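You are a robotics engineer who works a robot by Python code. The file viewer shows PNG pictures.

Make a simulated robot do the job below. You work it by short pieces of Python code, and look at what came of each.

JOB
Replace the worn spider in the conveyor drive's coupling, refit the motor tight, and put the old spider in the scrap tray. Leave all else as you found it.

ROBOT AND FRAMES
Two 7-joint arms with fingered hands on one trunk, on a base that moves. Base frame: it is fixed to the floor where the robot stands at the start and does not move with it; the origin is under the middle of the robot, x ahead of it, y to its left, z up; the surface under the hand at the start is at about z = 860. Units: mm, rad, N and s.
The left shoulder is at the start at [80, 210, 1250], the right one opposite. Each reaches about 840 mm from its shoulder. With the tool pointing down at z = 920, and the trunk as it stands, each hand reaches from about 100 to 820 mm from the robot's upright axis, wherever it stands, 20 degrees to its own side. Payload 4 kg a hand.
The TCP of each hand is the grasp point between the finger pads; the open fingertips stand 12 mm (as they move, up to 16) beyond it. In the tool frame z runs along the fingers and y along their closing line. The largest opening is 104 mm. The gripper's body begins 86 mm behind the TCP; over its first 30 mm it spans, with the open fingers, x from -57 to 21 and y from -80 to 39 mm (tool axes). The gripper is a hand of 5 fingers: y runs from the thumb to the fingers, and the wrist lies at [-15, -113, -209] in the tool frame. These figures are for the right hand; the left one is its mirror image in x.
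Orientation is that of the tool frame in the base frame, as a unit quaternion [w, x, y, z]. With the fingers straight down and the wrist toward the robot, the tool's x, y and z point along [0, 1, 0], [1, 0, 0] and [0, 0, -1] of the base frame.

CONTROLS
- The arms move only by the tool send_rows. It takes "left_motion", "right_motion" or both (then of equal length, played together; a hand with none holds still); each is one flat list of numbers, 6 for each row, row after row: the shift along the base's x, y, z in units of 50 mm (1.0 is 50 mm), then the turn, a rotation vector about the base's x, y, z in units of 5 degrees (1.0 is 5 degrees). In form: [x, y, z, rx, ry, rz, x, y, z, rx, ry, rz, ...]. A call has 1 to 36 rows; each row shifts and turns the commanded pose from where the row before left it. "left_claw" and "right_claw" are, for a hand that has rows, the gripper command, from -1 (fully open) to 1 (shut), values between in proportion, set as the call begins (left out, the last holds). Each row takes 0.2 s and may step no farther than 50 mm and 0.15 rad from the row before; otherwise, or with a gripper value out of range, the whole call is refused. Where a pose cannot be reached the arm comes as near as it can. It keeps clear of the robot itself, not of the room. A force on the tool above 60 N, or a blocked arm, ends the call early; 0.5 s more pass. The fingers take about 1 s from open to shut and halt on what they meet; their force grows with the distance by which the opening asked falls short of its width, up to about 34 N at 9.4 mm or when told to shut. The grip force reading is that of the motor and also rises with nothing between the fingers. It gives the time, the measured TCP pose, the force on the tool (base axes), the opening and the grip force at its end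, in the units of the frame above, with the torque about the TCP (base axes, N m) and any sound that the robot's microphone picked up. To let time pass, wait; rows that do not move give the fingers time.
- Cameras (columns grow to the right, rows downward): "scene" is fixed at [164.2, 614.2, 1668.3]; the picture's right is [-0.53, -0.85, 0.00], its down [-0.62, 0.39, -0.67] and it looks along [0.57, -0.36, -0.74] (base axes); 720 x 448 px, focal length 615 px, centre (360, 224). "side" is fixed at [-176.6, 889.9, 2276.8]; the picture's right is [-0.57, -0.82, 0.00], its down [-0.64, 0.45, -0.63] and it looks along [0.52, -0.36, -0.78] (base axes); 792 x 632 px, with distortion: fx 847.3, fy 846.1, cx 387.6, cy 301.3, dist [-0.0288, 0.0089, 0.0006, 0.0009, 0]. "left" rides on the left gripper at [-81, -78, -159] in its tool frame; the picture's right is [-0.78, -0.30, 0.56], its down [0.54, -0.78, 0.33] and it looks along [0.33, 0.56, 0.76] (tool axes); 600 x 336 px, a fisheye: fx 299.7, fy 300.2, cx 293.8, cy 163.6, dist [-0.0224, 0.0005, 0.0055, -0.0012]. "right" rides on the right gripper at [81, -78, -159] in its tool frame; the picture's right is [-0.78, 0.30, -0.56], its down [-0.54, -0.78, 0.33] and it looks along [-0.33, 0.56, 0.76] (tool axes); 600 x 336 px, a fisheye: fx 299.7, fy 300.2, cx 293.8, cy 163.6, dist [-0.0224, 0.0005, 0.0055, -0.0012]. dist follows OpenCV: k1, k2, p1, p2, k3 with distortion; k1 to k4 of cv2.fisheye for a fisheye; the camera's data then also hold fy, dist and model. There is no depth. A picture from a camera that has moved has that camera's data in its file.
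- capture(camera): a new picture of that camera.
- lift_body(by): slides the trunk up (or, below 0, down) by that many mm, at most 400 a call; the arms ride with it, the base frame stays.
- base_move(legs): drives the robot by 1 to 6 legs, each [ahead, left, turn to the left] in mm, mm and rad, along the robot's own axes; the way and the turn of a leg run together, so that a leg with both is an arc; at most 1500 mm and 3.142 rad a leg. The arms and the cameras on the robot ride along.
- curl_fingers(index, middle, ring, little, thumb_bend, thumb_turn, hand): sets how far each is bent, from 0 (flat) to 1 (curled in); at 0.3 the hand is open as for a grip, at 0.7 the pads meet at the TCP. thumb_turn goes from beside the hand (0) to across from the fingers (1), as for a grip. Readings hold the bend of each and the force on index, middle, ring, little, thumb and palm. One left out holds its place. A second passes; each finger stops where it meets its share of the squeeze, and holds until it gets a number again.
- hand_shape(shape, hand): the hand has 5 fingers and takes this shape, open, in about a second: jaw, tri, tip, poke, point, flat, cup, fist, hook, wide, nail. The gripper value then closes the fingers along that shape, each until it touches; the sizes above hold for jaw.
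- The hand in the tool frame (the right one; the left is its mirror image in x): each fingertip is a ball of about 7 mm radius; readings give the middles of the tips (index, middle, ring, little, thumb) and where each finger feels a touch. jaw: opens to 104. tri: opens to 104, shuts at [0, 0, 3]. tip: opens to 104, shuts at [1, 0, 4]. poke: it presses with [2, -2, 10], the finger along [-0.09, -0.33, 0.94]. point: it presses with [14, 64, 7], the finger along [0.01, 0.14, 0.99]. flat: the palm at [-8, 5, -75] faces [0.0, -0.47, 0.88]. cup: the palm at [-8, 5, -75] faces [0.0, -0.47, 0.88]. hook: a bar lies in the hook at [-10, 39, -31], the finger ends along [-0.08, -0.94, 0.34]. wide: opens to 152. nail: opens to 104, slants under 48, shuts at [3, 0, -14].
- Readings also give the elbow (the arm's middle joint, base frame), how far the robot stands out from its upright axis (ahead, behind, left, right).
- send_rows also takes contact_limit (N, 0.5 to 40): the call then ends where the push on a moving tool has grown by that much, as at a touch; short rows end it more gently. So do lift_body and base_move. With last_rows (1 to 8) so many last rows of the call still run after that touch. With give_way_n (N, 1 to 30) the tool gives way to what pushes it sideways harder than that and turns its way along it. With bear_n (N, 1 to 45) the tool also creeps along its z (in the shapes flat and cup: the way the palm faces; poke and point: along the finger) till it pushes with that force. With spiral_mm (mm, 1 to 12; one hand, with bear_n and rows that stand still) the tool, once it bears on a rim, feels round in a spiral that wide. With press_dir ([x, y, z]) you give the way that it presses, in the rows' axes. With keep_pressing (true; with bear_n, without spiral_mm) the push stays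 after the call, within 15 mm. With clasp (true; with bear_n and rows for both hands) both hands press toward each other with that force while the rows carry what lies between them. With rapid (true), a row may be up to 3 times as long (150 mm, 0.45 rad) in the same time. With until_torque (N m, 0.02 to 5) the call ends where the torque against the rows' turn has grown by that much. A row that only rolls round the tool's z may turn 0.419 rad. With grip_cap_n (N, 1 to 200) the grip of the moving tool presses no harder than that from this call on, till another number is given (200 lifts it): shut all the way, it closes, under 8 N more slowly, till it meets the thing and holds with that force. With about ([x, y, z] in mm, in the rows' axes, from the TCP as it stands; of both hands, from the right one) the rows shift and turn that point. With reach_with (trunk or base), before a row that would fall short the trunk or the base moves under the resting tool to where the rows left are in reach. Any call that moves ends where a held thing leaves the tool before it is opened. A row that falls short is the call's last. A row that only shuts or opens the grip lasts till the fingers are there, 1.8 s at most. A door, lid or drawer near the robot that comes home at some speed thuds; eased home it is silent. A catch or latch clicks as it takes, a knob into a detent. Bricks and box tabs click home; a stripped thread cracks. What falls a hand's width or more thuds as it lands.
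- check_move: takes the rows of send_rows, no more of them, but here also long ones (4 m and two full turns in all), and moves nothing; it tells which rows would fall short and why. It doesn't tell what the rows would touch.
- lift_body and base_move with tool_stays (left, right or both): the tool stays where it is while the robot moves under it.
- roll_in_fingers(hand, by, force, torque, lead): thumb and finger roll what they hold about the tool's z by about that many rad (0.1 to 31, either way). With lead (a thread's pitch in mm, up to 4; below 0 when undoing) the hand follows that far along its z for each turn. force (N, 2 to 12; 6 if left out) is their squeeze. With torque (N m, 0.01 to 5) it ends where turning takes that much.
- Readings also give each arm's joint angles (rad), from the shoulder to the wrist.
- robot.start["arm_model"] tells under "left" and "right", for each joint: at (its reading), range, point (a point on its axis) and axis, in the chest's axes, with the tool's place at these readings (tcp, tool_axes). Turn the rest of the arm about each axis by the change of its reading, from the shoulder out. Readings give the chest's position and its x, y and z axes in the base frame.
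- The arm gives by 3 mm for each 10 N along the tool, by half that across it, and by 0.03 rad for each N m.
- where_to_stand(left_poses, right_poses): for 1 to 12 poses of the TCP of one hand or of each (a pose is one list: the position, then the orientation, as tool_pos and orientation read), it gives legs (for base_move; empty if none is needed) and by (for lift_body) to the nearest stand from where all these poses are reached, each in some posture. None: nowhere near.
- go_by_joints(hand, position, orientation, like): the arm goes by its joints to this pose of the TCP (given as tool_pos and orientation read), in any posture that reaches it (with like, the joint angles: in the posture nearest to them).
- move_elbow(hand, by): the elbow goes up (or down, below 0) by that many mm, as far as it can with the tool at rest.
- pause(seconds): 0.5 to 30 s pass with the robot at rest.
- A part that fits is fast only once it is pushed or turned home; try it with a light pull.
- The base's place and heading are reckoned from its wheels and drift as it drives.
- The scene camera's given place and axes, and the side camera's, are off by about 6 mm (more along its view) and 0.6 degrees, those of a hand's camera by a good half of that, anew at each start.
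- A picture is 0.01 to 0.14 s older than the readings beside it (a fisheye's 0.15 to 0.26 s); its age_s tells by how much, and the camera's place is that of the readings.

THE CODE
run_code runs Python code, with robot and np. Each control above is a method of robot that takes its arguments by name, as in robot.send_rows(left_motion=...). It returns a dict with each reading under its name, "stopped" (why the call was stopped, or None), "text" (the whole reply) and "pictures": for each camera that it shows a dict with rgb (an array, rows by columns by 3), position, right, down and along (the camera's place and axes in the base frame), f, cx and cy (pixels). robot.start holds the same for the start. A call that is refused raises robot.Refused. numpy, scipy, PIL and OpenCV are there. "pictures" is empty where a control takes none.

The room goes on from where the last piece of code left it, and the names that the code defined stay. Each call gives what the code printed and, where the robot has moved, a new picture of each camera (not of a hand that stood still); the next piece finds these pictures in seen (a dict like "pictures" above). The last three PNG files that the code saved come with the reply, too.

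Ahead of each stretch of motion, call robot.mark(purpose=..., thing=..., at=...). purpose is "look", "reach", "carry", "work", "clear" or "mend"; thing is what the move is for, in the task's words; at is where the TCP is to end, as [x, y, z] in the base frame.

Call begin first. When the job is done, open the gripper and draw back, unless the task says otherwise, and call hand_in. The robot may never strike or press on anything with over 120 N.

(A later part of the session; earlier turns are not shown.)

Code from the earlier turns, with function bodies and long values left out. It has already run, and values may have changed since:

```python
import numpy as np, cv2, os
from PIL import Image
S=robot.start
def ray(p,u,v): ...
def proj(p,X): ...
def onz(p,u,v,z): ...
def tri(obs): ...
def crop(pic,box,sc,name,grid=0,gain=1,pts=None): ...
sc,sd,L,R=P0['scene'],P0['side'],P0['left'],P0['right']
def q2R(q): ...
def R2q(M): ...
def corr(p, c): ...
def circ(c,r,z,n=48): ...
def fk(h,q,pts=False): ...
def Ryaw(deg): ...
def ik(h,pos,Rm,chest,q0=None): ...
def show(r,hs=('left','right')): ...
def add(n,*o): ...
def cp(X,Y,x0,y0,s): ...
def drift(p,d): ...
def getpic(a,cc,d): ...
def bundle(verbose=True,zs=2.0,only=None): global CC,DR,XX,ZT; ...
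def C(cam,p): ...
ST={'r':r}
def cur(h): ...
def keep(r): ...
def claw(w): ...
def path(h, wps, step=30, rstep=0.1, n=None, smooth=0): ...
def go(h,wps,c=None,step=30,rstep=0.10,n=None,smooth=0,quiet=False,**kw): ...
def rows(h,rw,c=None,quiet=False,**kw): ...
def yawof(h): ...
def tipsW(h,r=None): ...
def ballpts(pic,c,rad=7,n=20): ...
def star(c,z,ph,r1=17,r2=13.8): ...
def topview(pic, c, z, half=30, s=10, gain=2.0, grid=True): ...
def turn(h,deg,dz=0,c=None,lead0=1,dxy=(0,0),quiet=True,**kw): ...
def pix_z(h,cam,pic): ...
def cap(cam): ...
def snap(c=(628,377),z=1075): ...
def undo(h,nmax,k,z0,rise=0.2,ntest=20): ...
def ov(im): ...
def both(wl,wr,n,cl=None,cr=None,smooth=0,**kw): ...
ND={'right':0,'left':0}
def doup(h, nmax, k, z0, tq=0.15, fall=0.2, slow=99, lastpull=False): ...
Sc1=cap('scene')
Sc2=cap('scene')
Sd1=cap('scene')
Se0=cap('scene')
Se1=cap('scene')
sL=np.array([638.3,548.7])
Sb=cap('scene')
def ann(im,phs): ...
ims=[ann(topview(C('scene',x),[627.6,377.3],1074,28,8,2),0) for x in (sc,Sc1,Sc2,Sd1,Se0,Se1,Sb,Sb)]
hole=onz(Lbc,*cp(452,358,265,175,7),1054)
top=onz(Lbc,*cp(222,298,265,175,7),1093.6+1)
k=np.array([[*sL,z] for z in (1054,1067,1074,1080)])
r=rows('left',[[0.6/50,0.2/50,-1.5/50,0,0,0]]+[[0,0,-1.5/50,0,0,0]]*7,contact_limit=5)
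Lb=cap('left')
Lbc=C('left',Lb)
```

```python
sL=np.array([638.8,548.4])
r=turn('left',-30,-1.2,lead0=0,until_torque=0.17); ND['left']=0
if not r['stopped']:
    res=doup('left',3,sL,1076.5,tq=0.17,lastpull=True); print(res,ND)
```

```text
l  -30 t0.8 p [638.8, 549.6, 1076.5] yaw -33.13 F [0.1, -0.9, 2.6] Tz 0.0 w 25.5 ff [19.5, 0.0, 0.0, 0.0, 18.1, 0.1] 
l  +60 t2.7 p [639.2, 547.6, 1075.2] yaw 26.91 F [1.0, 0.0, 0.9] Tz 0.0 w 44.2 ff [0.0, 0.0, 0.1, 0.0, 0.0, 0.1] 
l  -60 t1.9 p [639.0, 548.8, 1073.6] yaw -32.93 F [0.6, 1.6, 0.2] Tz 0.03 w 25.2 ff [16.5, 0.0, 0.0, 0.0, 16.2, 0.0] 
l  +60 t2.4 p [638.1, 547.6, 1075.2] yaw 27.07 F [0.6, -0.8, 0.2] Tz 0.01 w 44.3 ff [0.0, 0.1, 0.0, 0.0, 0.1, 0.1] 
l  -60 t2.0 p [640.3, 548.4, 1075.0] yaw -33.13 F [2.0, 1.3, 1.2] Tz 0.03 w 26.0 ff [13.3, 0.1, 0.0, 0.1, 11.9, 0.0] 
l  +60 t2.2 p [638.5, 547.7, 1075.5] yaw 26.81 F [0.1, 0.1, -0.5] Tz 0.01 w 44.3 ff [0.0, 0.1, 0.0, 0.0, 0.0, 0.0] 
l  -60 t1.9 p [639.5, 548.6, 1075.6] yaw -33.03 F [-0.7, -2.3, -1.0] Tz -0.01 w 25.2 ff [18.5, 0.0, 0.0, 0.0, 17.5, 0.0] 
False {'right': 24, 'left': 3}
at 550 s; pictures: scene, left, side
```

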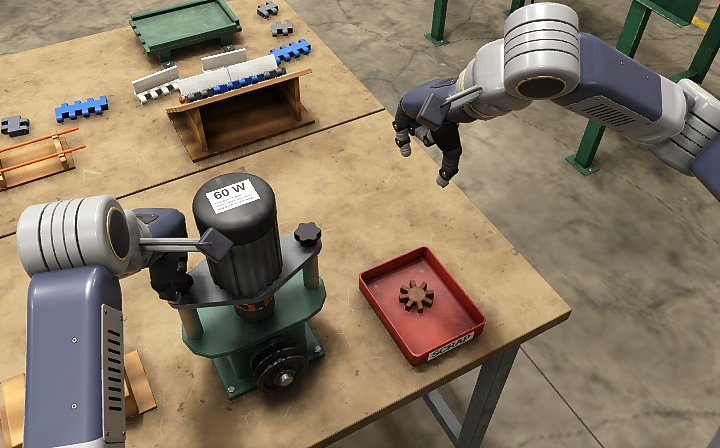

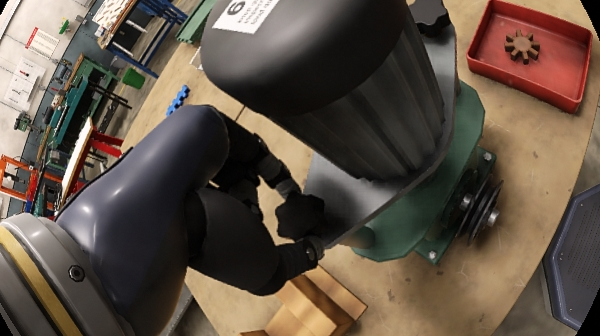

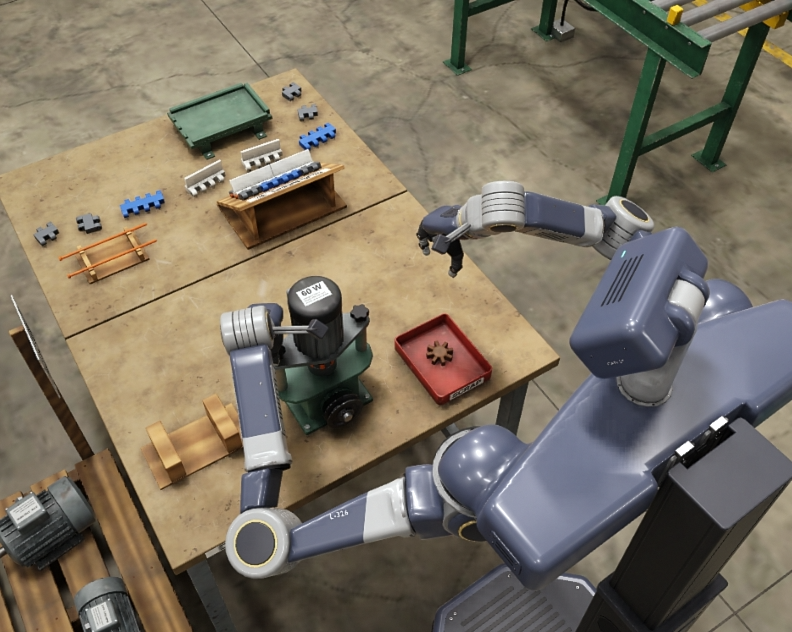

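```python
r=rows('left',[[0,0,2.0/50,0,0,0],[0]*6,[0]*6]); print(r['left_mean force'])
if r['left_mean force'][2]<-2:
    sL=np.array([639.0,548.6])
    p,_=cur('left')
    res=doup('left',24,sL,1076.0,tq=0.17,slow=22); print(res,ND); print(ST['r']['text'][-250:])
    Lc=cap('left'); Image.fromarray(topview(C('left',Lc),sL,1075,30,10,2.2)).save('a.png')
```

```text
stopped: None clock 550.5
left pos [638.9, 548.7, 1077.2] q [0.0, 0.878, 0.478, 0.0] F [-0.8, -2.6, -3.5] T [-0.01, 0.0, 0.01] w 26.1 g 18.2 ff [16.2, 0.1, 0.0, 0.0, 15.1, 0.0]
[0.17, -1.88, -3.48]
l  +59 t3.5 p [639.7, 548.7, 1076.5] yaw 25.83 F [0.7, 0.1, 0.6] Tz 0.02 w 44.4 ff [0.0, 0.1, 0.0, 0.1, 0.1, 0.1] 
l  -60 t2.0 p [640.1, 548.3, 1076.4] yaw -34.21 F [1.8, 0.9, 2.0] Tz 0.04 w 26.8 ff [14.7, 0.0, 0.1, 0.0, 14.1, 0.0] 
l  +60 t2.6 p [637.7, 548.1, 1076.0] yaw 25.73 F [-0.3, 0.5, 0.7] Tz -0.02 w 44.0 ff [0.1, 0.0, 0.1, 0.0, 0.1, 0.0] 
l  -60 t1.9 p [638.6, 548.4, 1075.6] yaw -34.05 F [1.6, -0.6, 1.7] Tz 0.02 w 26.3 ff [17.6, 0.0, 0.1, 0.0, 15.9, 0.0] 
l  +60 t2.3 p [638.1, 549.8, 1074.5] yaw 26.15 F [0.4, -0.7, -1.2] Tz -0.02 w 45.2 ff [0.1, 0.0, 0.0, 0.0, 0.1, 0.0] 
l  -60 t1.7 p [640.6, 549.0, 1076.5] yaw -34.05 F [1.9, 1.1, -0.1] Tz 0.03 w 27.6 ff [18.4, 0.0, 0.0, 0.0, 17.9, 0.1] 
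l  +60 t2.0 p [637.9, 548.3, 1074.5] yaw 25.83 F [-0.8, -0.1, 0.4] Tz 0.0 w 44.6 ff [0.1, 0.0, 0.0, 0.0, 0.0, 0.0] 
l  -60 t1.7 p [639.8, 549.1, 1074.6] yaw -34.21 F [1.8, 0.0, 1.6] Tz -0.01 w 26.8 ff [14.1, 0.0, 0.0, 0.0, 12.4, 0.0] 
l  +60 t2.2 p [640.7, 547.8, 1076.5] yaw 25.73 F [0.0, 0.5, 0.5] Tz -0.02 w 43.4 ff [0.0, 0.0, 0.0, 0.0, 0.0, 0.1] 
l  -60 t1.8 p [640.1, 547.8, 1075.8] yaw -34.21 F [0.1, 0.3, 1.2] Tz -0.01 w 26.1 ff [13.4, 0.1, 0.0, 0.0, 12.5, 0.0] 
l  +60 t2.3 p [638.4, 548.7, 1074.8] yaw 25.99 F [0.1, -0.8, 0.6] Tz 0.02 w 44.4 ff [0.0, 0.0, 0.0, 0.0, 0.0, 0.1] 
l  -60 t1.7 p [638.9, 547.3, 1074.4] yaw -34.05 F [2.1, -0.4, -0.3] Tz 0.0 w 27.3 ff [14.7, 0.0, 0.0, 0.0, 13.5, 0.1] 
l  +60 t2.1 p [638.7, 547.5, 1074.7] yaw 25.99 F [-0.3, 0.3, -0.3] Tz -0.03 w 43.9 ff [0.0, 0.0, 0.1, 0.1, 0.0, 0.1] 
l  -60 t1.9 p [639.3, 547.8, 1074.0] yaw -34.2 F [1.7, -0.6, 0.4] Tz 0.04 w 26.5 ff [16.5, 0.0, 0.0, 0.1, 14.5, 0.0] 
l  +60 t2.1 p [640.3, 549.0, 1074.2] yaw 26.09 F [-0.1, 0.4, -0.2] Tz 0.01 w 43.8 ff [0.1, 0.0, 0.0, 0.1, 0.0, 0.0] 
l  -60 t1.9 p [640.6, 547.7, 1072.9] yaw -34.21 F [0.3, -1.1, 1.7] Tz 0.06 w 27.5 ff [15.1, 0.0, 0.0, 0.1, 13.9, 0.0] 
l  +60 t2.3 p [638.0, 549.6, 1072.1] yaw 25.89 F [-0.5, -0.2, 0.3] Tz 0.0 w 43.6 ff [0.1, 0.0, 0.0, 0.1, 0.0, 0.1] 
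l  -60 t1.9 p [638.8, 548.5, 1072.2] yaw -34.05 F [2.5, -0.2, -0.8] Tz 0.06 w 25.6 ff [13.5, 0.0, 0.0, 0.1, 11.7, 0.0] 
l  +60 t2.2 p [640.4, 549.6, 1073.7] yaw 25.99 F [0.5, 0.4, -0.2] Tz -0.02 w 43.6 ff [0.0, 0.1, 0.0, 0.1, 0.0, 0.1] 
l  -60 t2.0 p [640.4, 547.9, 1072.8] yaw -34.21 F [0.8, 0.4, 2.4] Tz 0.05 w 27.5 ff [18.7, 0.0, 0.0, 0.1, 18.7, 0.0] 
l  +60 t2.3 p [637.1, 550.9, 1072.7] yaw 25.99 F [-0.7, 0.1, -0.1] Tz 0.0 w 44.6 ff [0.0, 0.0, 0.0, 0.1, 0.0, 0.1] 
l  -60 t1.9 p [639.8, 548.0, 1072.1] yaw -34.31 F [-0.4, -0.2, 0.4] Tz -0.01 w 26.6 ff [16.8, 0.1, 0.1, 0.0, 16.9, 0.0] 
l  +60 t2.3 p [639.2, 546.8, 1072.7] yaw 25.99 F [0.2, 0.0, -0.1] Tz -0.02 w 43.1 ff [0.0, 0.1, 0.0, 0.0, 0.0, 0.1] 
l  -60 t1.9 p [640.0, 546.4, 1072.6] yaw -34.05 F [-1.5, 0.9, 0.3] Tz 0.02 w 27.5 ff [13.5, 0.1, 0.0, 0.1, 14.3, 0.1] 
l  +60 t2.3 p [638.5, 549.5, 1072.7] yaw 26.15 F [0.6, 0.6, 0.2] Tz 0.0 w 45.1 ff [0.0, 0.1, 0.1, 0.0, 0.1, 0.1] 
l  -60 t1.9 p [640.1, 549.0, 1072.2] yaw -34.05 F [1.3, -0.4, 1.2] Tz 0.03 w 26.8 ff [16.4, 0.0, 0.0, 0.0, 15.2, 0.0] 
l  +60 t2.1 p [640.0, 548.9, 1071.9] yaw 25.83 F [-0.2, -1.1, 0.0] Tz 0.0 w 44.1 ff [0.1, 0.1, 0.0, 0.0, 0.1, 0.0] 
l  -60 t2.1 p [640.2, 548.4, 1071.7] yaw -33.9 F [0.1, -1.2, 2.0] Tz 0.03 w 26.8 ff [12.6, 0.0, 0.0, 0.0, 11.6, 0.0] 
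l  +60 t2.1 p [639.9, 548.2, 1071.5] yaw 25.83 F [-0.8, -0.2, -0.3] Tz 0.01 w 43.8 ff [0.0, 0.0, 0.0, 0.0, 0.0, 0.0] 
l  -60 t2.0 p [639.2, 546.6, 1070.7] yaw -34.05 F [0.4, -1.5, 0.6] Tz -0.02 w 27.4 ff [19.7, 0.1, 0.0, 0.0, 18.2, 0.1] 
l  +60 t2.3 p [639.7, 548.5, 1072.7] yaw 25.83 F [-0.1, -0.4, -0.5] Tz 0.01 w 44.7 ff [0.1, 0.0, 0.0, 0.1, 0.0, 0.0] 
l  -60 t1.9 p [639.4, 547.2, 1071.7] yaw -34.21 F [0.7, -0.9, 1.3] Tz -0.01 w 25.6 ff [16.7, 0.0, 0.0, 0.0, 15.7, 0.0] 
l  +60 t2.3 p [638.8, 548.2, 1070.8] yaw 25.89 F [-0.1, -0.3, 0.1] Tz 0.03 w 44.7 ff [0.0, 0.0, 0.0, 0.0, 0.0, 0.0] 
l  -60 t2.0 p [639.0, 548.8, 1070.7] yaw -34.05 F [1.1, 1.7, 0.8] Tz 0.03 w 26.4 ff [18.4, 0.0, 0.1, 0.0, 17.7, 0.0] 
l  +60 t2.2 p [637.6, 547.2, 1071.7] yaw 25.99 F [1.0, 0.8, -0.6] Tz -0.02 w 43.4 ff [0.1, 0.0, 0.0, 0.1, 0.0, 0.0] 
l  -60 t1.9 p [637.5, 547.4, 1071.2] yaw -34.05 F [0.9, -0.6, 1.2] Tz -0.03 w 26.6 ff [18.5, 0.1, 0.1, 0.0, 17.2, 0.0] 
l  +60 t2.1 p [639.5, 549.0, 1070.8] yaw 26.24 F [0.4, -0.5, -0.2] Tz 0.05 w 43.6 ff [0.0, 0.1, 0.1, 0.0, 0.0, 0.1] 
l  -60 t2.0 p [639.6, 548.6, 1070.5] yaw -34.2 F [-1.3, -0.5, 0.8] Tz 0.03 w 25.8 ff [15.2, 0.0, 0.0, 0.0, 15.7, 0.0] 
l  +60 t2.2 p [637.3, 548.1, 1071.6] yaw 25.83 F [0.1, 0.1, -0.8] Tz -0.02 w 44.1 ff [0.1, 0.0, 0.1, 0.0, 0.1, 0.0] 
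l slow [638.7, 547.6, 1071.1] -33.95 [0.0, -3.0, 0.7] [0.0, 0.0, 0.01] 25.1 
l  +60 t2.1 p [640.2, 548.5, 1071.9] yaw 26.09 F [0.2, 0.0, -0.5] Tz 0.01 w 44.0 ff [0.0, 0.0, 0.1, 0.0, 0.0, 0.1] 
l slow [640.6, 548.5, 1071.4] -34.05 [3.6, -1.5, 1.7] [-0.01, 0.02, 0.08] 26.0 
l  +60 t2.1 p [638.8, 550.3, 1072.2] yaw 26.24 F [-0.1, -0.6, -0.1] Tz 0.01 w 43.2 ff [0.0, 0.0, 0.1, 0.1, 0.1, 0.0] 
l slow [638.9, 544.3, 1071.1] -7.38 [-0.3, -8.5, 0.0] [-0.03, 0.01, -0.25] 24.6 stopped in row 6 (left hand): the torque grew by the amount asked; the commanded pose is now the measured one
True {'right': 24, 'left': 25}
.0, 546.0, 405.0]
chest position: [83.7, 283.8, 1257.9]
chest axes: [[1.0, -0.0055, -0.0029], [0.0055, 1.0, 0.0011], [0.0029, -0.0011, 1.0]]
stopped in row 6 (left hand): the torque grew by the amount asked; the commanded pose is now the measured one
at 645 s; pictures: scene, left, side, a.png
```

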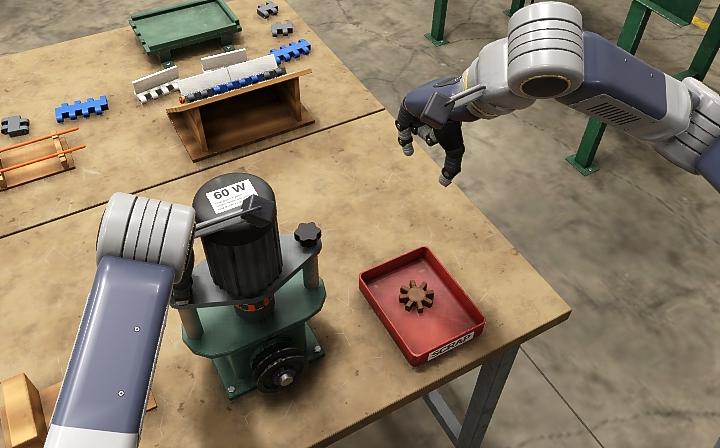

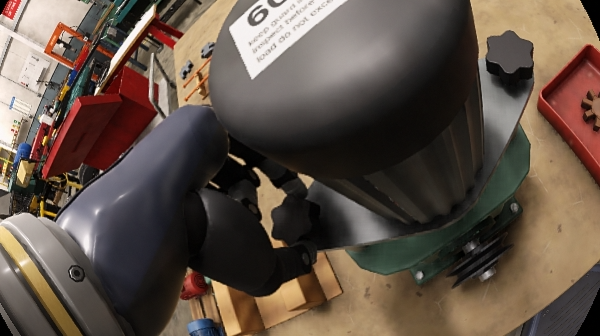

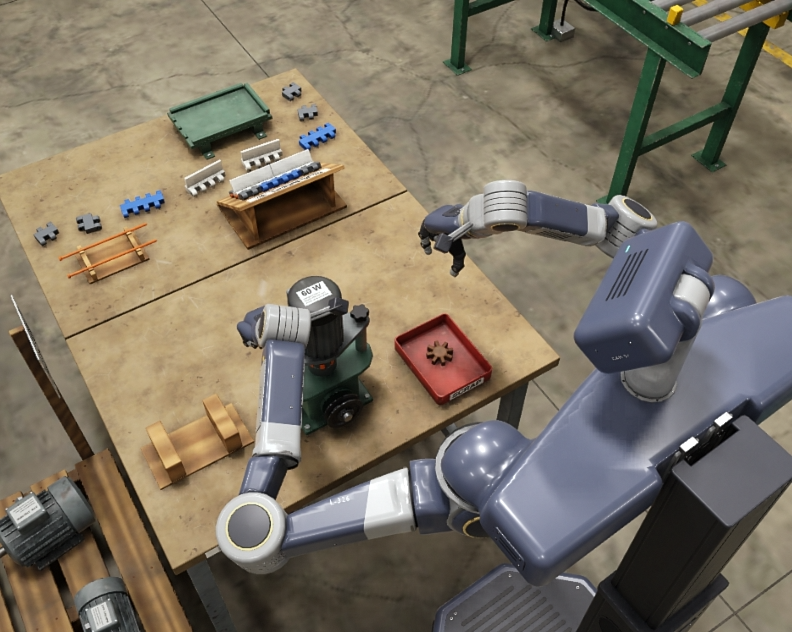

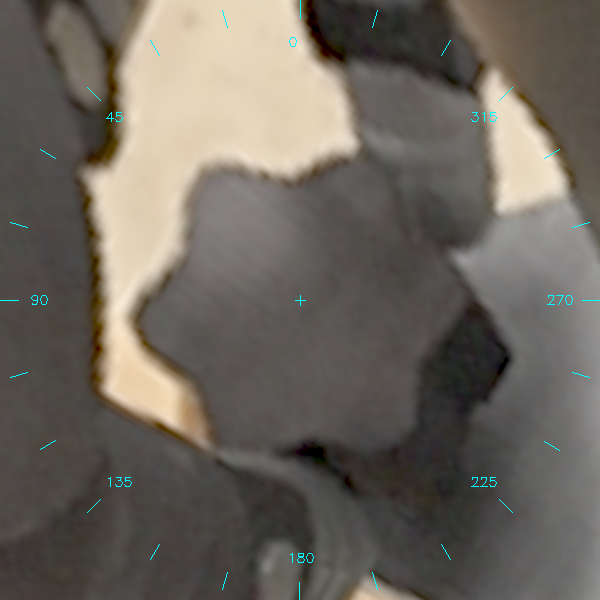

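```python
r=rows('left',[[0]*6],c=claw(44))
p,_=cur('left')
r=go('left',[([*sL,1072],Ryaw(-3))],n=2)
La0=cap('left')
r=rows('left',[[0]*6],c=claw(17),quiet=True); print(yawof('left')[2],r['left_tool_pos'],r['left_ft_force'],r['left_wrist_torque'],r['left_fingertips'][0],r['left_fingertips'][4])
ims=[topview(C('left',La0),sL,1075,28,7,2.2)]
for i in range(4):
    r=rows('left',[[0,0,0,0,0,-0.4]]*3+[[0]*6],until_torque=0.3,quiet=True)
    print(yawof('left')[2],r['left_tool_pos'],r['left_ft_force'],r['left_wrist_torque'],r['left_width'],r['left_fingertips'][0],r['left_fingertips'][4],r['left_finger forces'],r['stopped'],[k for k in r if k not in S])
    ims.append(topview(C('left',cap('left')),sL,1075,28,7,2.2))
    if r['stopped'] or r['left_wrist_torque'][2]>0.28: break
Image.fromarray(np.hstack(ims)).save('a.png')
```

```text
stopped: None clock 648.0
left pos [638.3, 545.8, 1070.1] q [0.001, 0.752, 0.659, 0.0] F [-0.7, 0.9, 0.1] T [-0.04, -0.02, -0.04] w 44.6 g 0.0 ff [0.0, 0.0, 0.0, 0.0, 0.0, 0.0]
stopped: None clock 649.0
left pos [640.7, 553.9, 1073.0] q [-0.004, 0.72, 0.694, 0.001] F [0.9, 0.1, 0.4] T [0.01, 0.02, 0.0] w 44.6 g 0.0 ff [0.0, 0.0, 0.0, 0.0, 0.0, 0.1]
-1.78 [640.8, 560.1, 1071.4] [-1.9, 6.9, 0.2] [-0.04, -0.01, -0.01] [-0.6, 16.7, 3.6] [1.2, -17.9, 2.7]
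-7.7 [640.0, 561.0, 1072.6] [-0.4, 8.2, 0.4] [0.05, -0.06, 0.08] 22.3 [-1.2, 17.2, 3.2] [-2.5, -18.8, 1.7] [15.3, 0.0, 0.0, 0.1, 14.1, 0.0] None ['left_touch', "left joints allow a turn about the tool's z of"]
-13.32 [640.0, 561.7, 1072.6] [0.1, 8.2, -0.3] [0.0, -0.04, 0.16] 21.1 [-0.5, 16.2, 2.2] [-2.7, -18.5, 1.3] [20.7, 0.1, 0.1, 0.1, 16.7, 0.0] None ['left_touch', "left joints allow a turn about the tool's z of"]
-19.38 [643.2, 562.2, 1072.8] [5.3, 10.3, -0.4] [0.0, -0.02, 0.1] 20.4 [0.2, 15.0, 2.5] [1.2, -13.8, 2.2] [12.8, 0.0, 0.1, 0.0, 6.2, 0.0] None ['left_touch', "left joints allow a turn about the tool's z of"]
-25.32 [644.3, 562.7, 1072.1] [6.0, 11.5, 0.1] [0.02, -0.02, 0.17] 19.5 [-0.1, 15.6, 4.6] [-0.1, -14.8, 2.7] [12.9, 0.1, 0.1, 0.0, 4.9, 0.0] None ['left_touch', "left joints allow a turn about the tool's z of"]
at 655 s; pictures: scene, right, left, side, a.png
```

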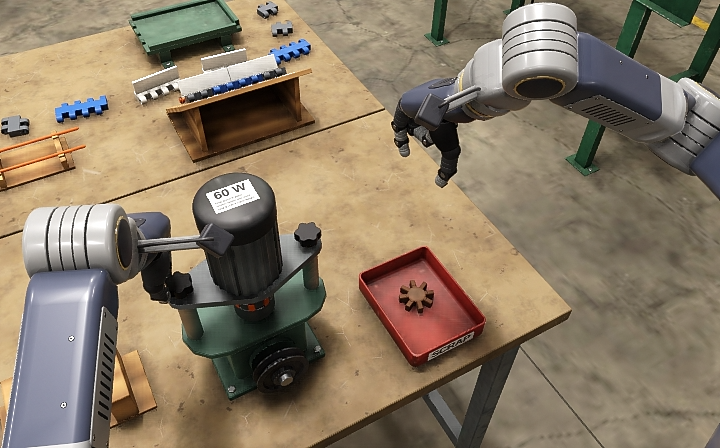

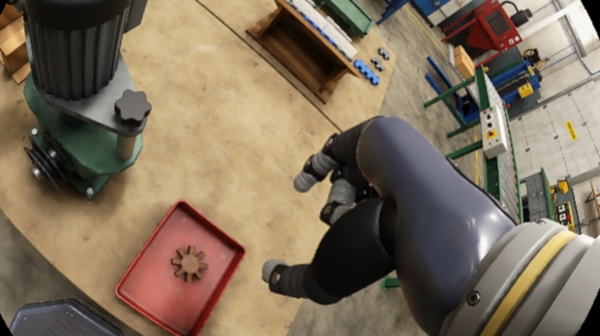

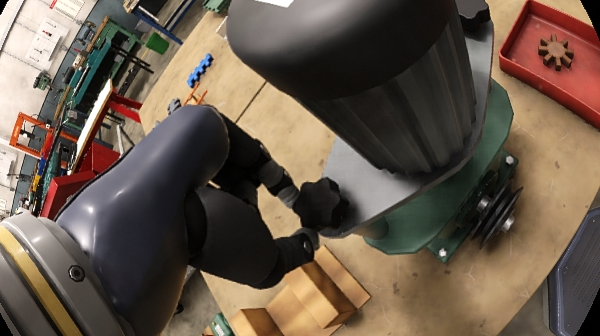

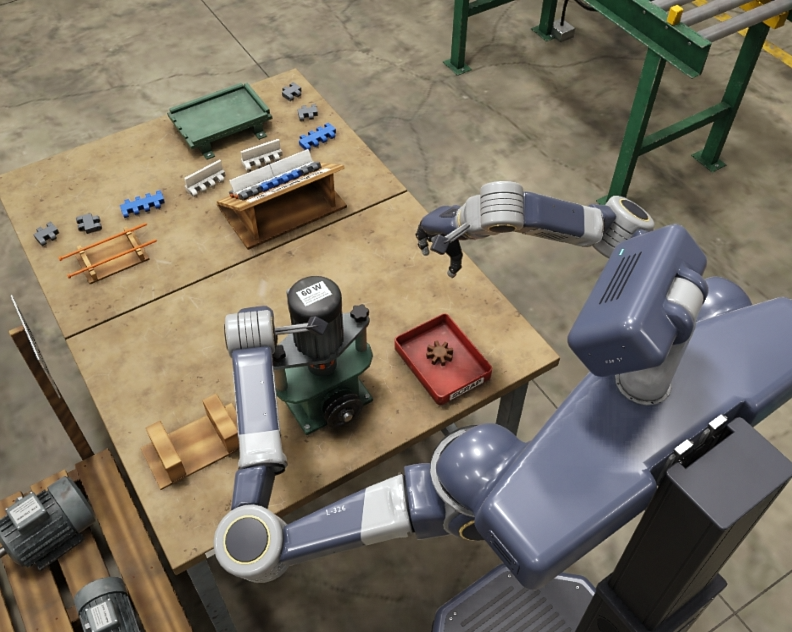

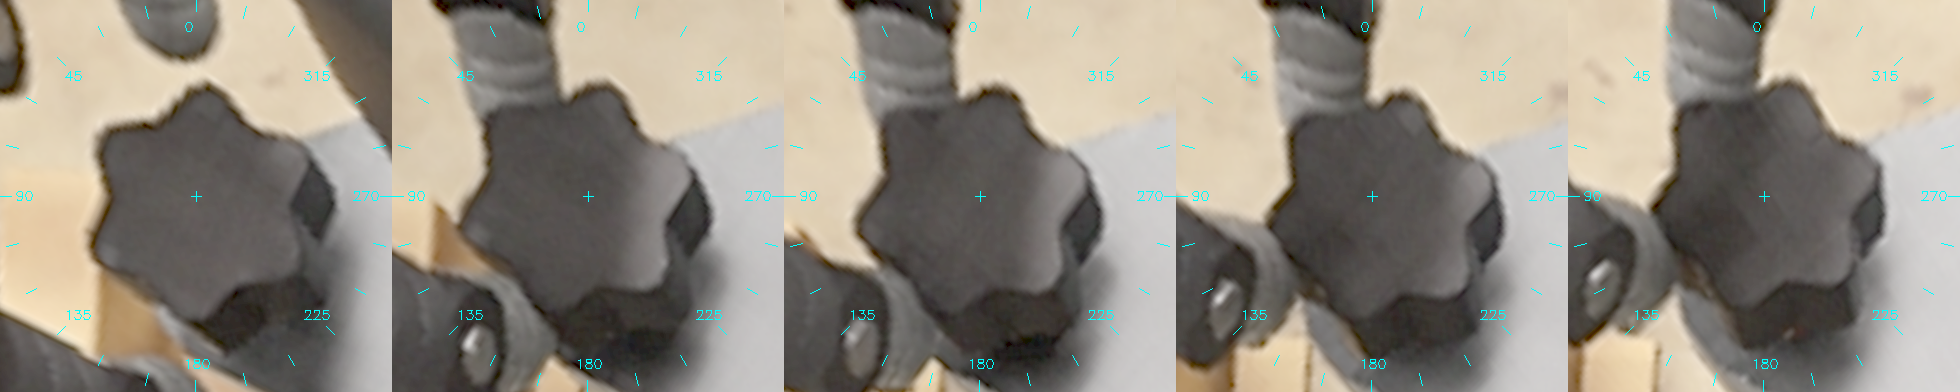

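```python
robot.mark(purpose='mend',thing='left star knob of the motor',at=[639,549,1072])
r=rows('left',[[0]*6]*2,c=claw(48))
r=go('left',[([*sL,1072],Ryaw(-2))],n=4); print(yawof('left'),r['chest position'])
r=keep(robot.pause(seconds=0.6)); show(r,['left'])
La0=cap('left'); Lac=C('left',La0); tw=tipsW('left')
Image.fromarray(np.hstack([topview(Lac,sL,1075,35,9,2.2),topview(C('right',cap('right')),sL,1075,35,9,2.2)])).save('a.png')
```

```text
stopped: None clock 657.0
left pos [645.4, 563.3, 1072.9] q [-0.004, 0.843, 0.538, 0.008] F [0.2, 0.2, -0.5] T [0.03, 0.02, -0.02] w 48.6 g 0.1 ff [0.0, 0.0, 0.0, 0.0, 0.1, 0.0]
stopped: None clock 658.4
left pos [633.1, 540.0, 1071.0] q [0.004, 0.726, 0.687, -0.003] F [-0.7, -0.9, 0.5] T [0.0, 0.02, 0.0] w 48.6 g 0.1 ff [0.1, 0.1, 0.0, 0.1, 0.0, 0.1]
[-0.57 -0.08 -3.16] [84.5, 286.4, 1258.0]
stopped: None clock 659.0
left pos [633.1, 540.2, 1071.1] q [0.004, 0.726, 0.687, -0.003] F [1.0, -1.4, 1.0] T [0.0, 0.01, -0.01] w 48.6 g 0.0 ff [0.0, 0.0, 0.0, 0.0, 0.0, 0.0]
at 659 s; pictures: scene, left, side, a.png
```

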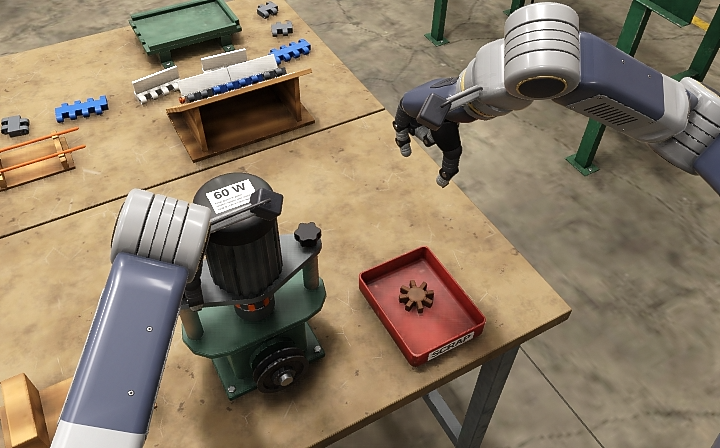

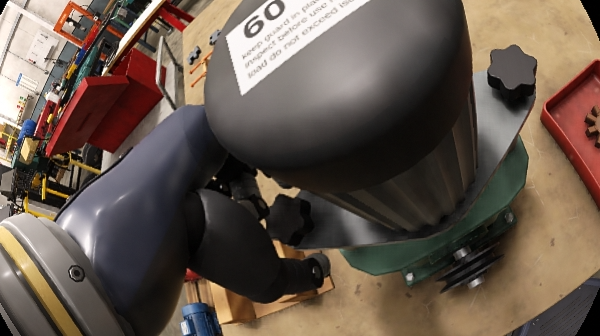

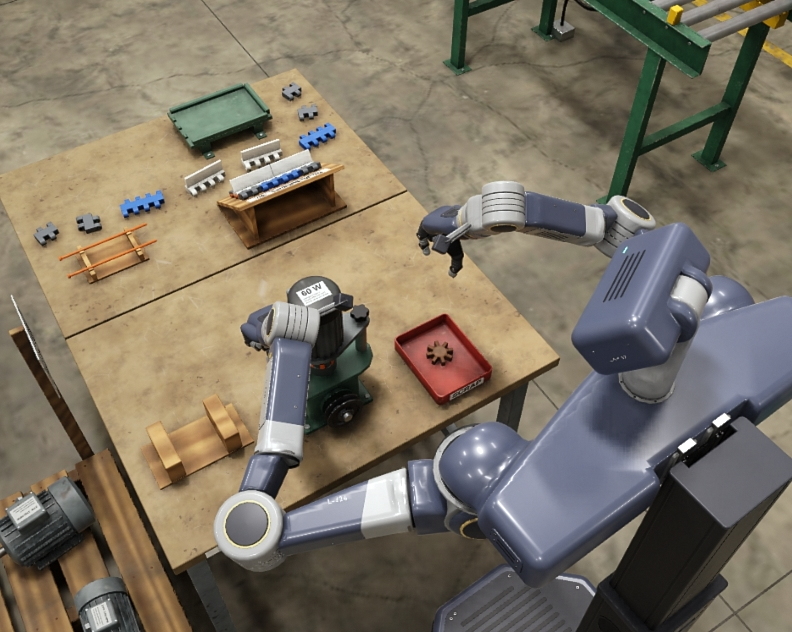

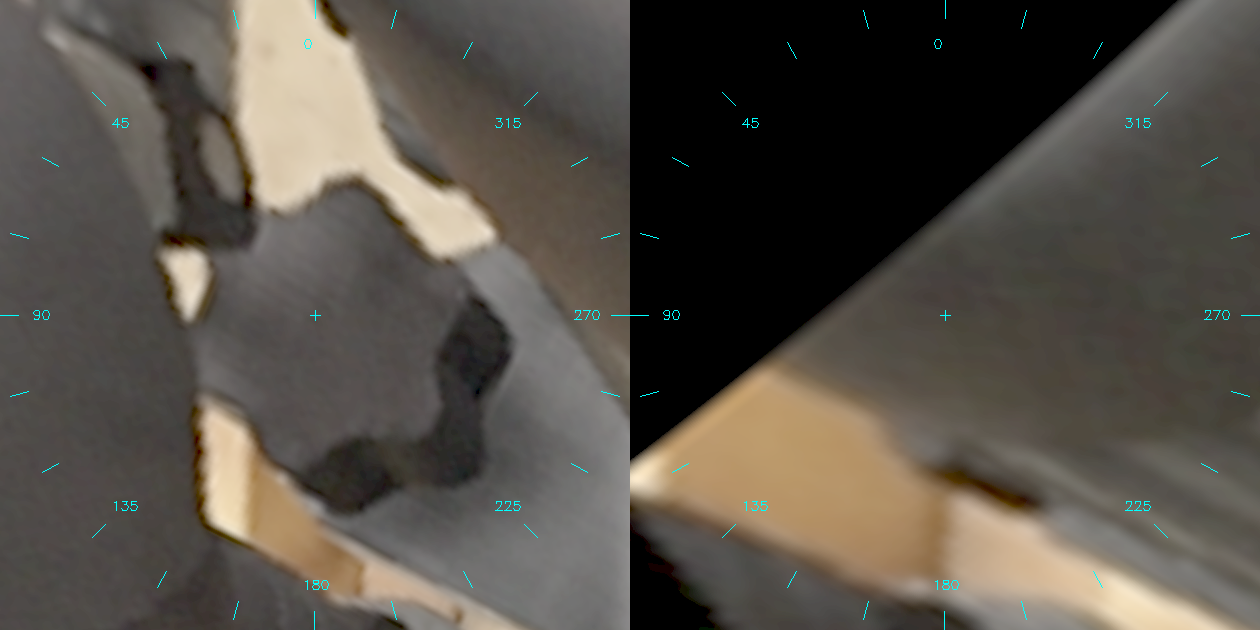

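```python
sL=np.array([639.0,548.4])
r=go('left',[([*sL,1072],Ryaw(3))],n=3); print(yawof('left'))
e=np.array(r['left_tool_pos'][:2])-sL; print(e)
if np.linalg.norm(e)<1.8:
    robot.mark(purpose='work',thing='left star knob of the motor',at=[639,548,1072])
    ims=[topview(C('left',cap('left')),sL,1075,28,7,2.2)]
    r=rows('left',[[0]*6],c=claw(17),quiet=True); print(yawof('left')[2],r['left_tool_pos'],r['left_ft_force'],r['left_wrist_torque'],r['left_width'],r['left_fingertips'][0],r['left_fingertips'][4])
    for i in range(6):
        if np.hypot(*r['left_ft_force'][:2])>5.5: break
        r=rows('left',[[0,0,0,0,0,-0.4]]*3+[[0]*6],until_torque=0.3,quiet=True)
        print(yawof('left')[2],r['left_tool_pos'],r['left_ft_force'],r['left_wrist_torque'],r['left_width'],r['left_fingertips'][0],r['left_fingertips'][4],r['left_finger forces'],r['stopped'],[k for k in r if k not in S][2:])
        ims.append(topview(C('left',cap('left')),sL,1075,28,7,2.2))
        if r['stopped'] or r['left_wrist_torque'][2]>0.28: break
    while len(ims)<8: ims.append(ims[0]*0)
    Image.fromarray(np.vstack([np.hstack(ims[:4]),np.hstack(ims[4:8])])).save('a.png')
```

```text
stopped: None clock 660.2
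left pos [641.5, 548.1, 1072.3] q [-0.002, 0.689, 0.724, -0.004] F [0.0, 0.2, -0.1] T [0.01, 0.0, 0.0] w 48.6 g 0.0 ff [0.0, 0.1, 0.0, 0.0, 0.0, 0.1]
[-0.16  0.49  2.84]
[ 2.5 -0.3]
at 660 s; pictures: scene, left, side
```

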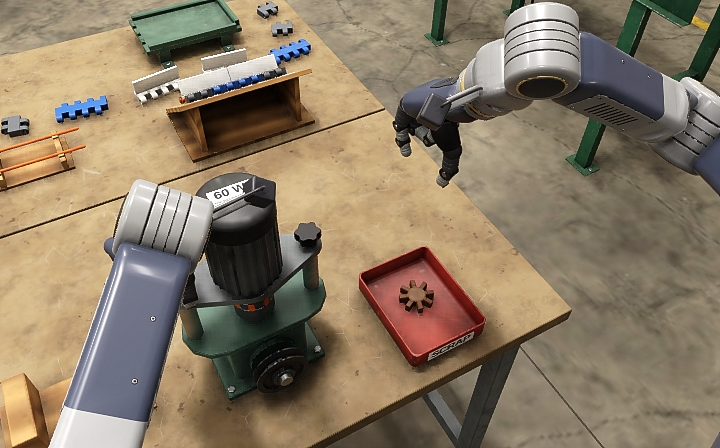

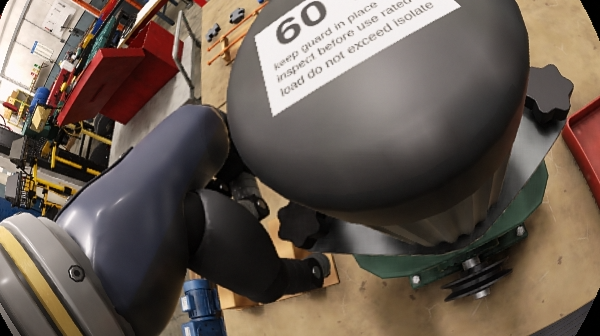

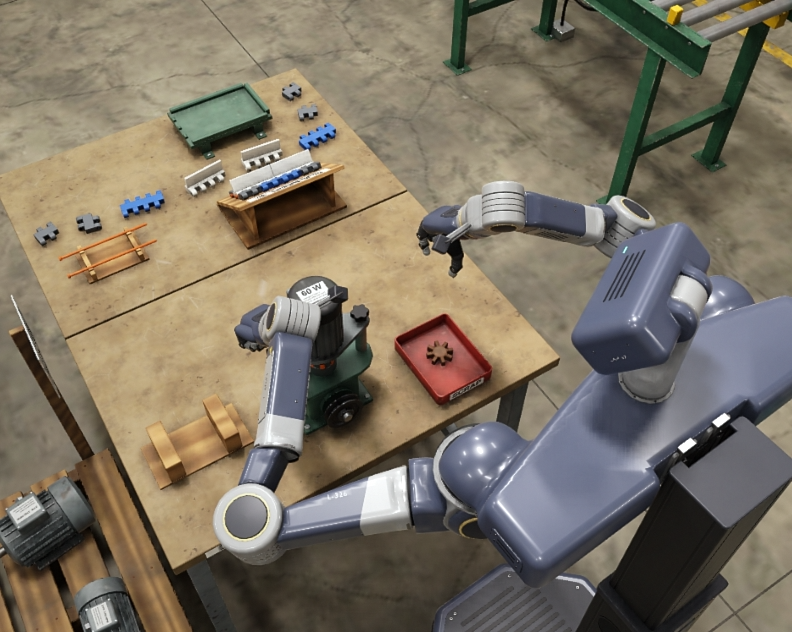

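```python
robot.mark(purpose='work',thing='left star knob of the motor',at=[639,548,1072])
ims=[topview(C('left',cap('left')),sL,1075,28,7,2.2)]
r=rows('left',[[-1.6/50,0,0,0,0,0],[0]*6,[0]*6,[0]*6],c=claw(18),quiet=True); print(yawof('left')[2],r['left_tool_pos'],r['left_ft_force'],r['left_wrist_torque'],r['left_width'],r['left_fingertips'][0],r['left_fingertips'][4],r['left_finger forces'])
for i in range(6):
    if abs(r['left_ft_force'][1])>5.5: break
    r=rows('left',[[0,0,0,0,0,-0.4]]*3+[[0]*6],until_torque=0.3,quiet=True)
    print(yawof('left')[2],r['left_tool_pos'],r['left_ft_force'],r['left_wrist_torque'],r['left_width'],r['left_fingertips'][0],r['left_fingertips'][4],r['left_finger forces'],r['stopped'],[k for k in r if k not in S][2:])
    ims.append(topview(C('left',cap('left')),sL,1075,28,7,2.2))
    if r['stopped'] or r['left_wrist_torque'][2]>0.28: break
while len(ims)<8: ims.append(ims[0]*0)
Image.fromarray(np.vstack([np.hstack(ims[:4]),np.hstack(ims[4:8])])).save('a.png')
```

```text
2.84 [638.1, 547.1, 1072.2] [-0.9, -0.4, 0.2] [0.02, -0.02, 0.01] 25.9 [-1.1, 20.9, 3.5] [-0.5, -20.5, 2.5] [29.7, 0.0, 0.0, 0.1, 31.3, 0.1]
-2.92 [638.5, 549.3, 1072.0] [-1.0, 0.3, -0.1] [0.01, 0.03, 0.02] 24.3 [0.2, 19.8, 4.5] [-1.5, -21.0, 2.3] [23.6, 0.0, 0.0, 0.0, 24.8, 0.0] None []
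-8.67 [638.6, 549.7, 1072.0] [-0.7, 1.1, -0.1] [0.05, 0.0, 0.19] 25.5 [0.7, 19.7, 3.8] [-3.8, -21.9, 1.8] [24.9, 0.0, 0.0, 0.0, 25.5, 0.1] None []
-14.38 [638.5, 549.6, 1071.9] [1.9, 0.9, 0.8] [0.0, 0.01, 0.32] 25.6 [-0.1, 18.9, 3.5] [-3.8, -21.9, 1.8] [26.4, 0.0, 0.1, 0.0, 24.7, 0.0] None []
at 665 s; pictures: scene, left, side, a.png
```

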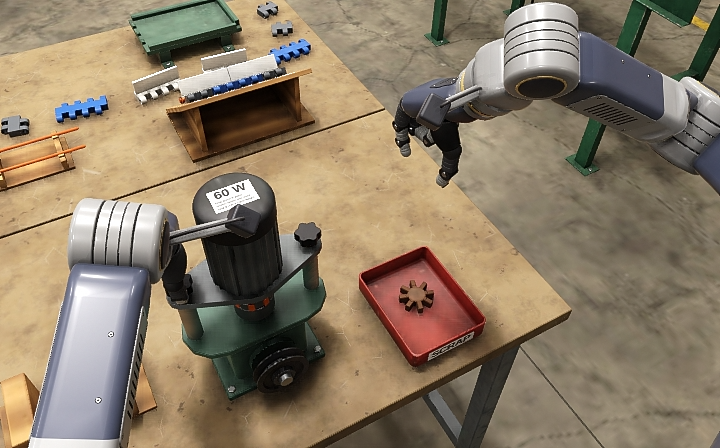

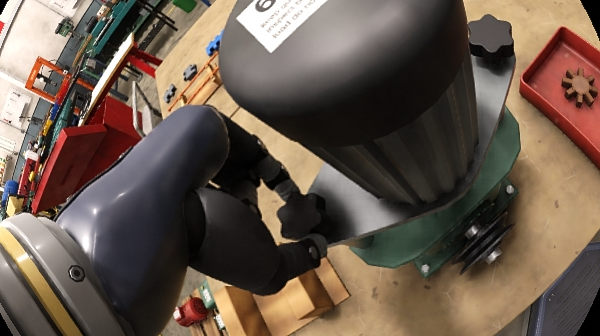

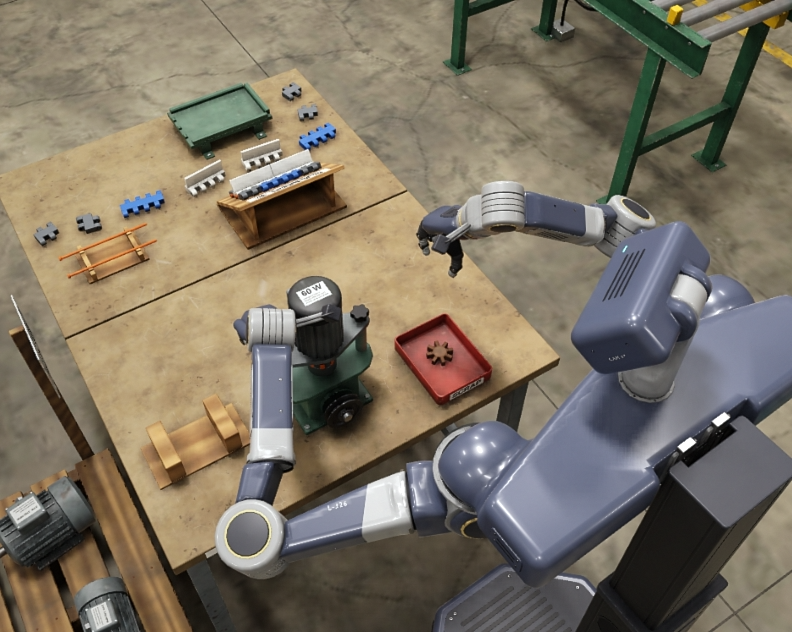

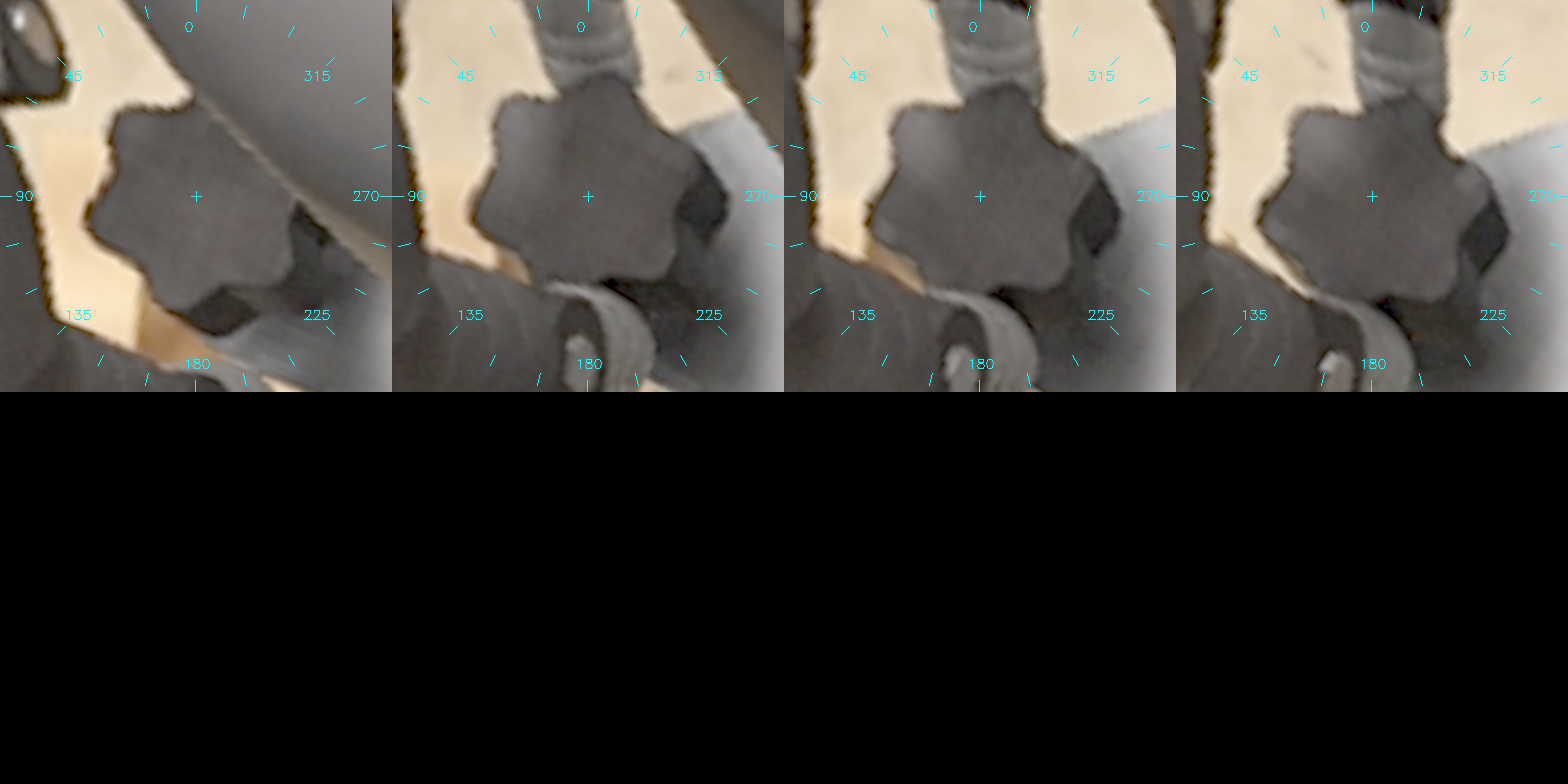

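```python
r=rows('left',[[0,0,0,0,0,-0.4]]*2+[[0]*6],quiet=True)
print(yawof('left')[2],r['left_tool_pos'],r['left_ft_force'],r['left_wrist_torque'],r['left_width'],r['left_fingertips'][0],r['left_fingertips'][4],r['stopped'],[k for k in r if k not in S][2:])
ims=[topview(C('left',cap('left')),sL,1075,28,8,2.2)]
robot.mark(purpose='clear',thing='left star knob of the motor',at=[520,700,1160])
r=rows('left',[[0]*6,[0,0,.15,0,0,0],[0,0.03,.4,0,0,0]],c=claw(52))
ims.append(topview(C('left',cap('left')),sL,1075,28,8,2.2))
r=go('left',[([625,590,1130],None),([500,720,1160],Ryaw(-8))],step=32,smooth=1,c=-1)
SF=cap('scene');DF=cap('side');LF=cap('left');RF=cap('right')
ims.append(topview(C('scene',SF),sL-[0.5,1],1074.5,28,8,2.2))
Image.fromarray(np.hstack(ims)).save('a.png')
Image.fromarray(np.hstack([crop(sc,(150,160,340,350),4,None,20,1.5),crop(SF,(150,160,340,350),4,None,20,1.5)])).save('b.png')
u,v=proj(C('left',LF),[[633,464,1020]])[0].astype(int)
crop(LF,(max(u-80,0),max(v-70,0),min(u+80,600),min(v+70,336)),7,'c.png',20,1.8)
```

```text
-18.23 [638.6, 549.5, 1071.9] [2.0, 0.6, 0.0] [0.02, 0.0, 0.33] 25.6 [-0.1, 18.9, 3.5] [-3.8, -21.9, 1.8] None []
stopped: None clock 667.6
left pos [637.5, 550.9, 1100.4] q [-0.001, 0.814, 0.581, -0.002] F [0.4, -0.2, -1.5] T [-0.01, 0.02, -0.02] w 52.6 g 0.1 ff [0.1, 0.0, 0.0, 0.0, 0.0, 0.0]
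stopped: None clock 669.8
left pos [501.3, 719.2, 1161.1] q [-0.001, 0.755, 0.656, 0.0] F [0.3, -0.6, 0.7] T [0.02, -0.03, -0.01] w 94.3 g 0.0 ff [0.0, 0.0, 0.0, 0.1, 0.0, 0.0]
at 671 s; pictures: scene, left, side, a.png, b.png, c.png
```

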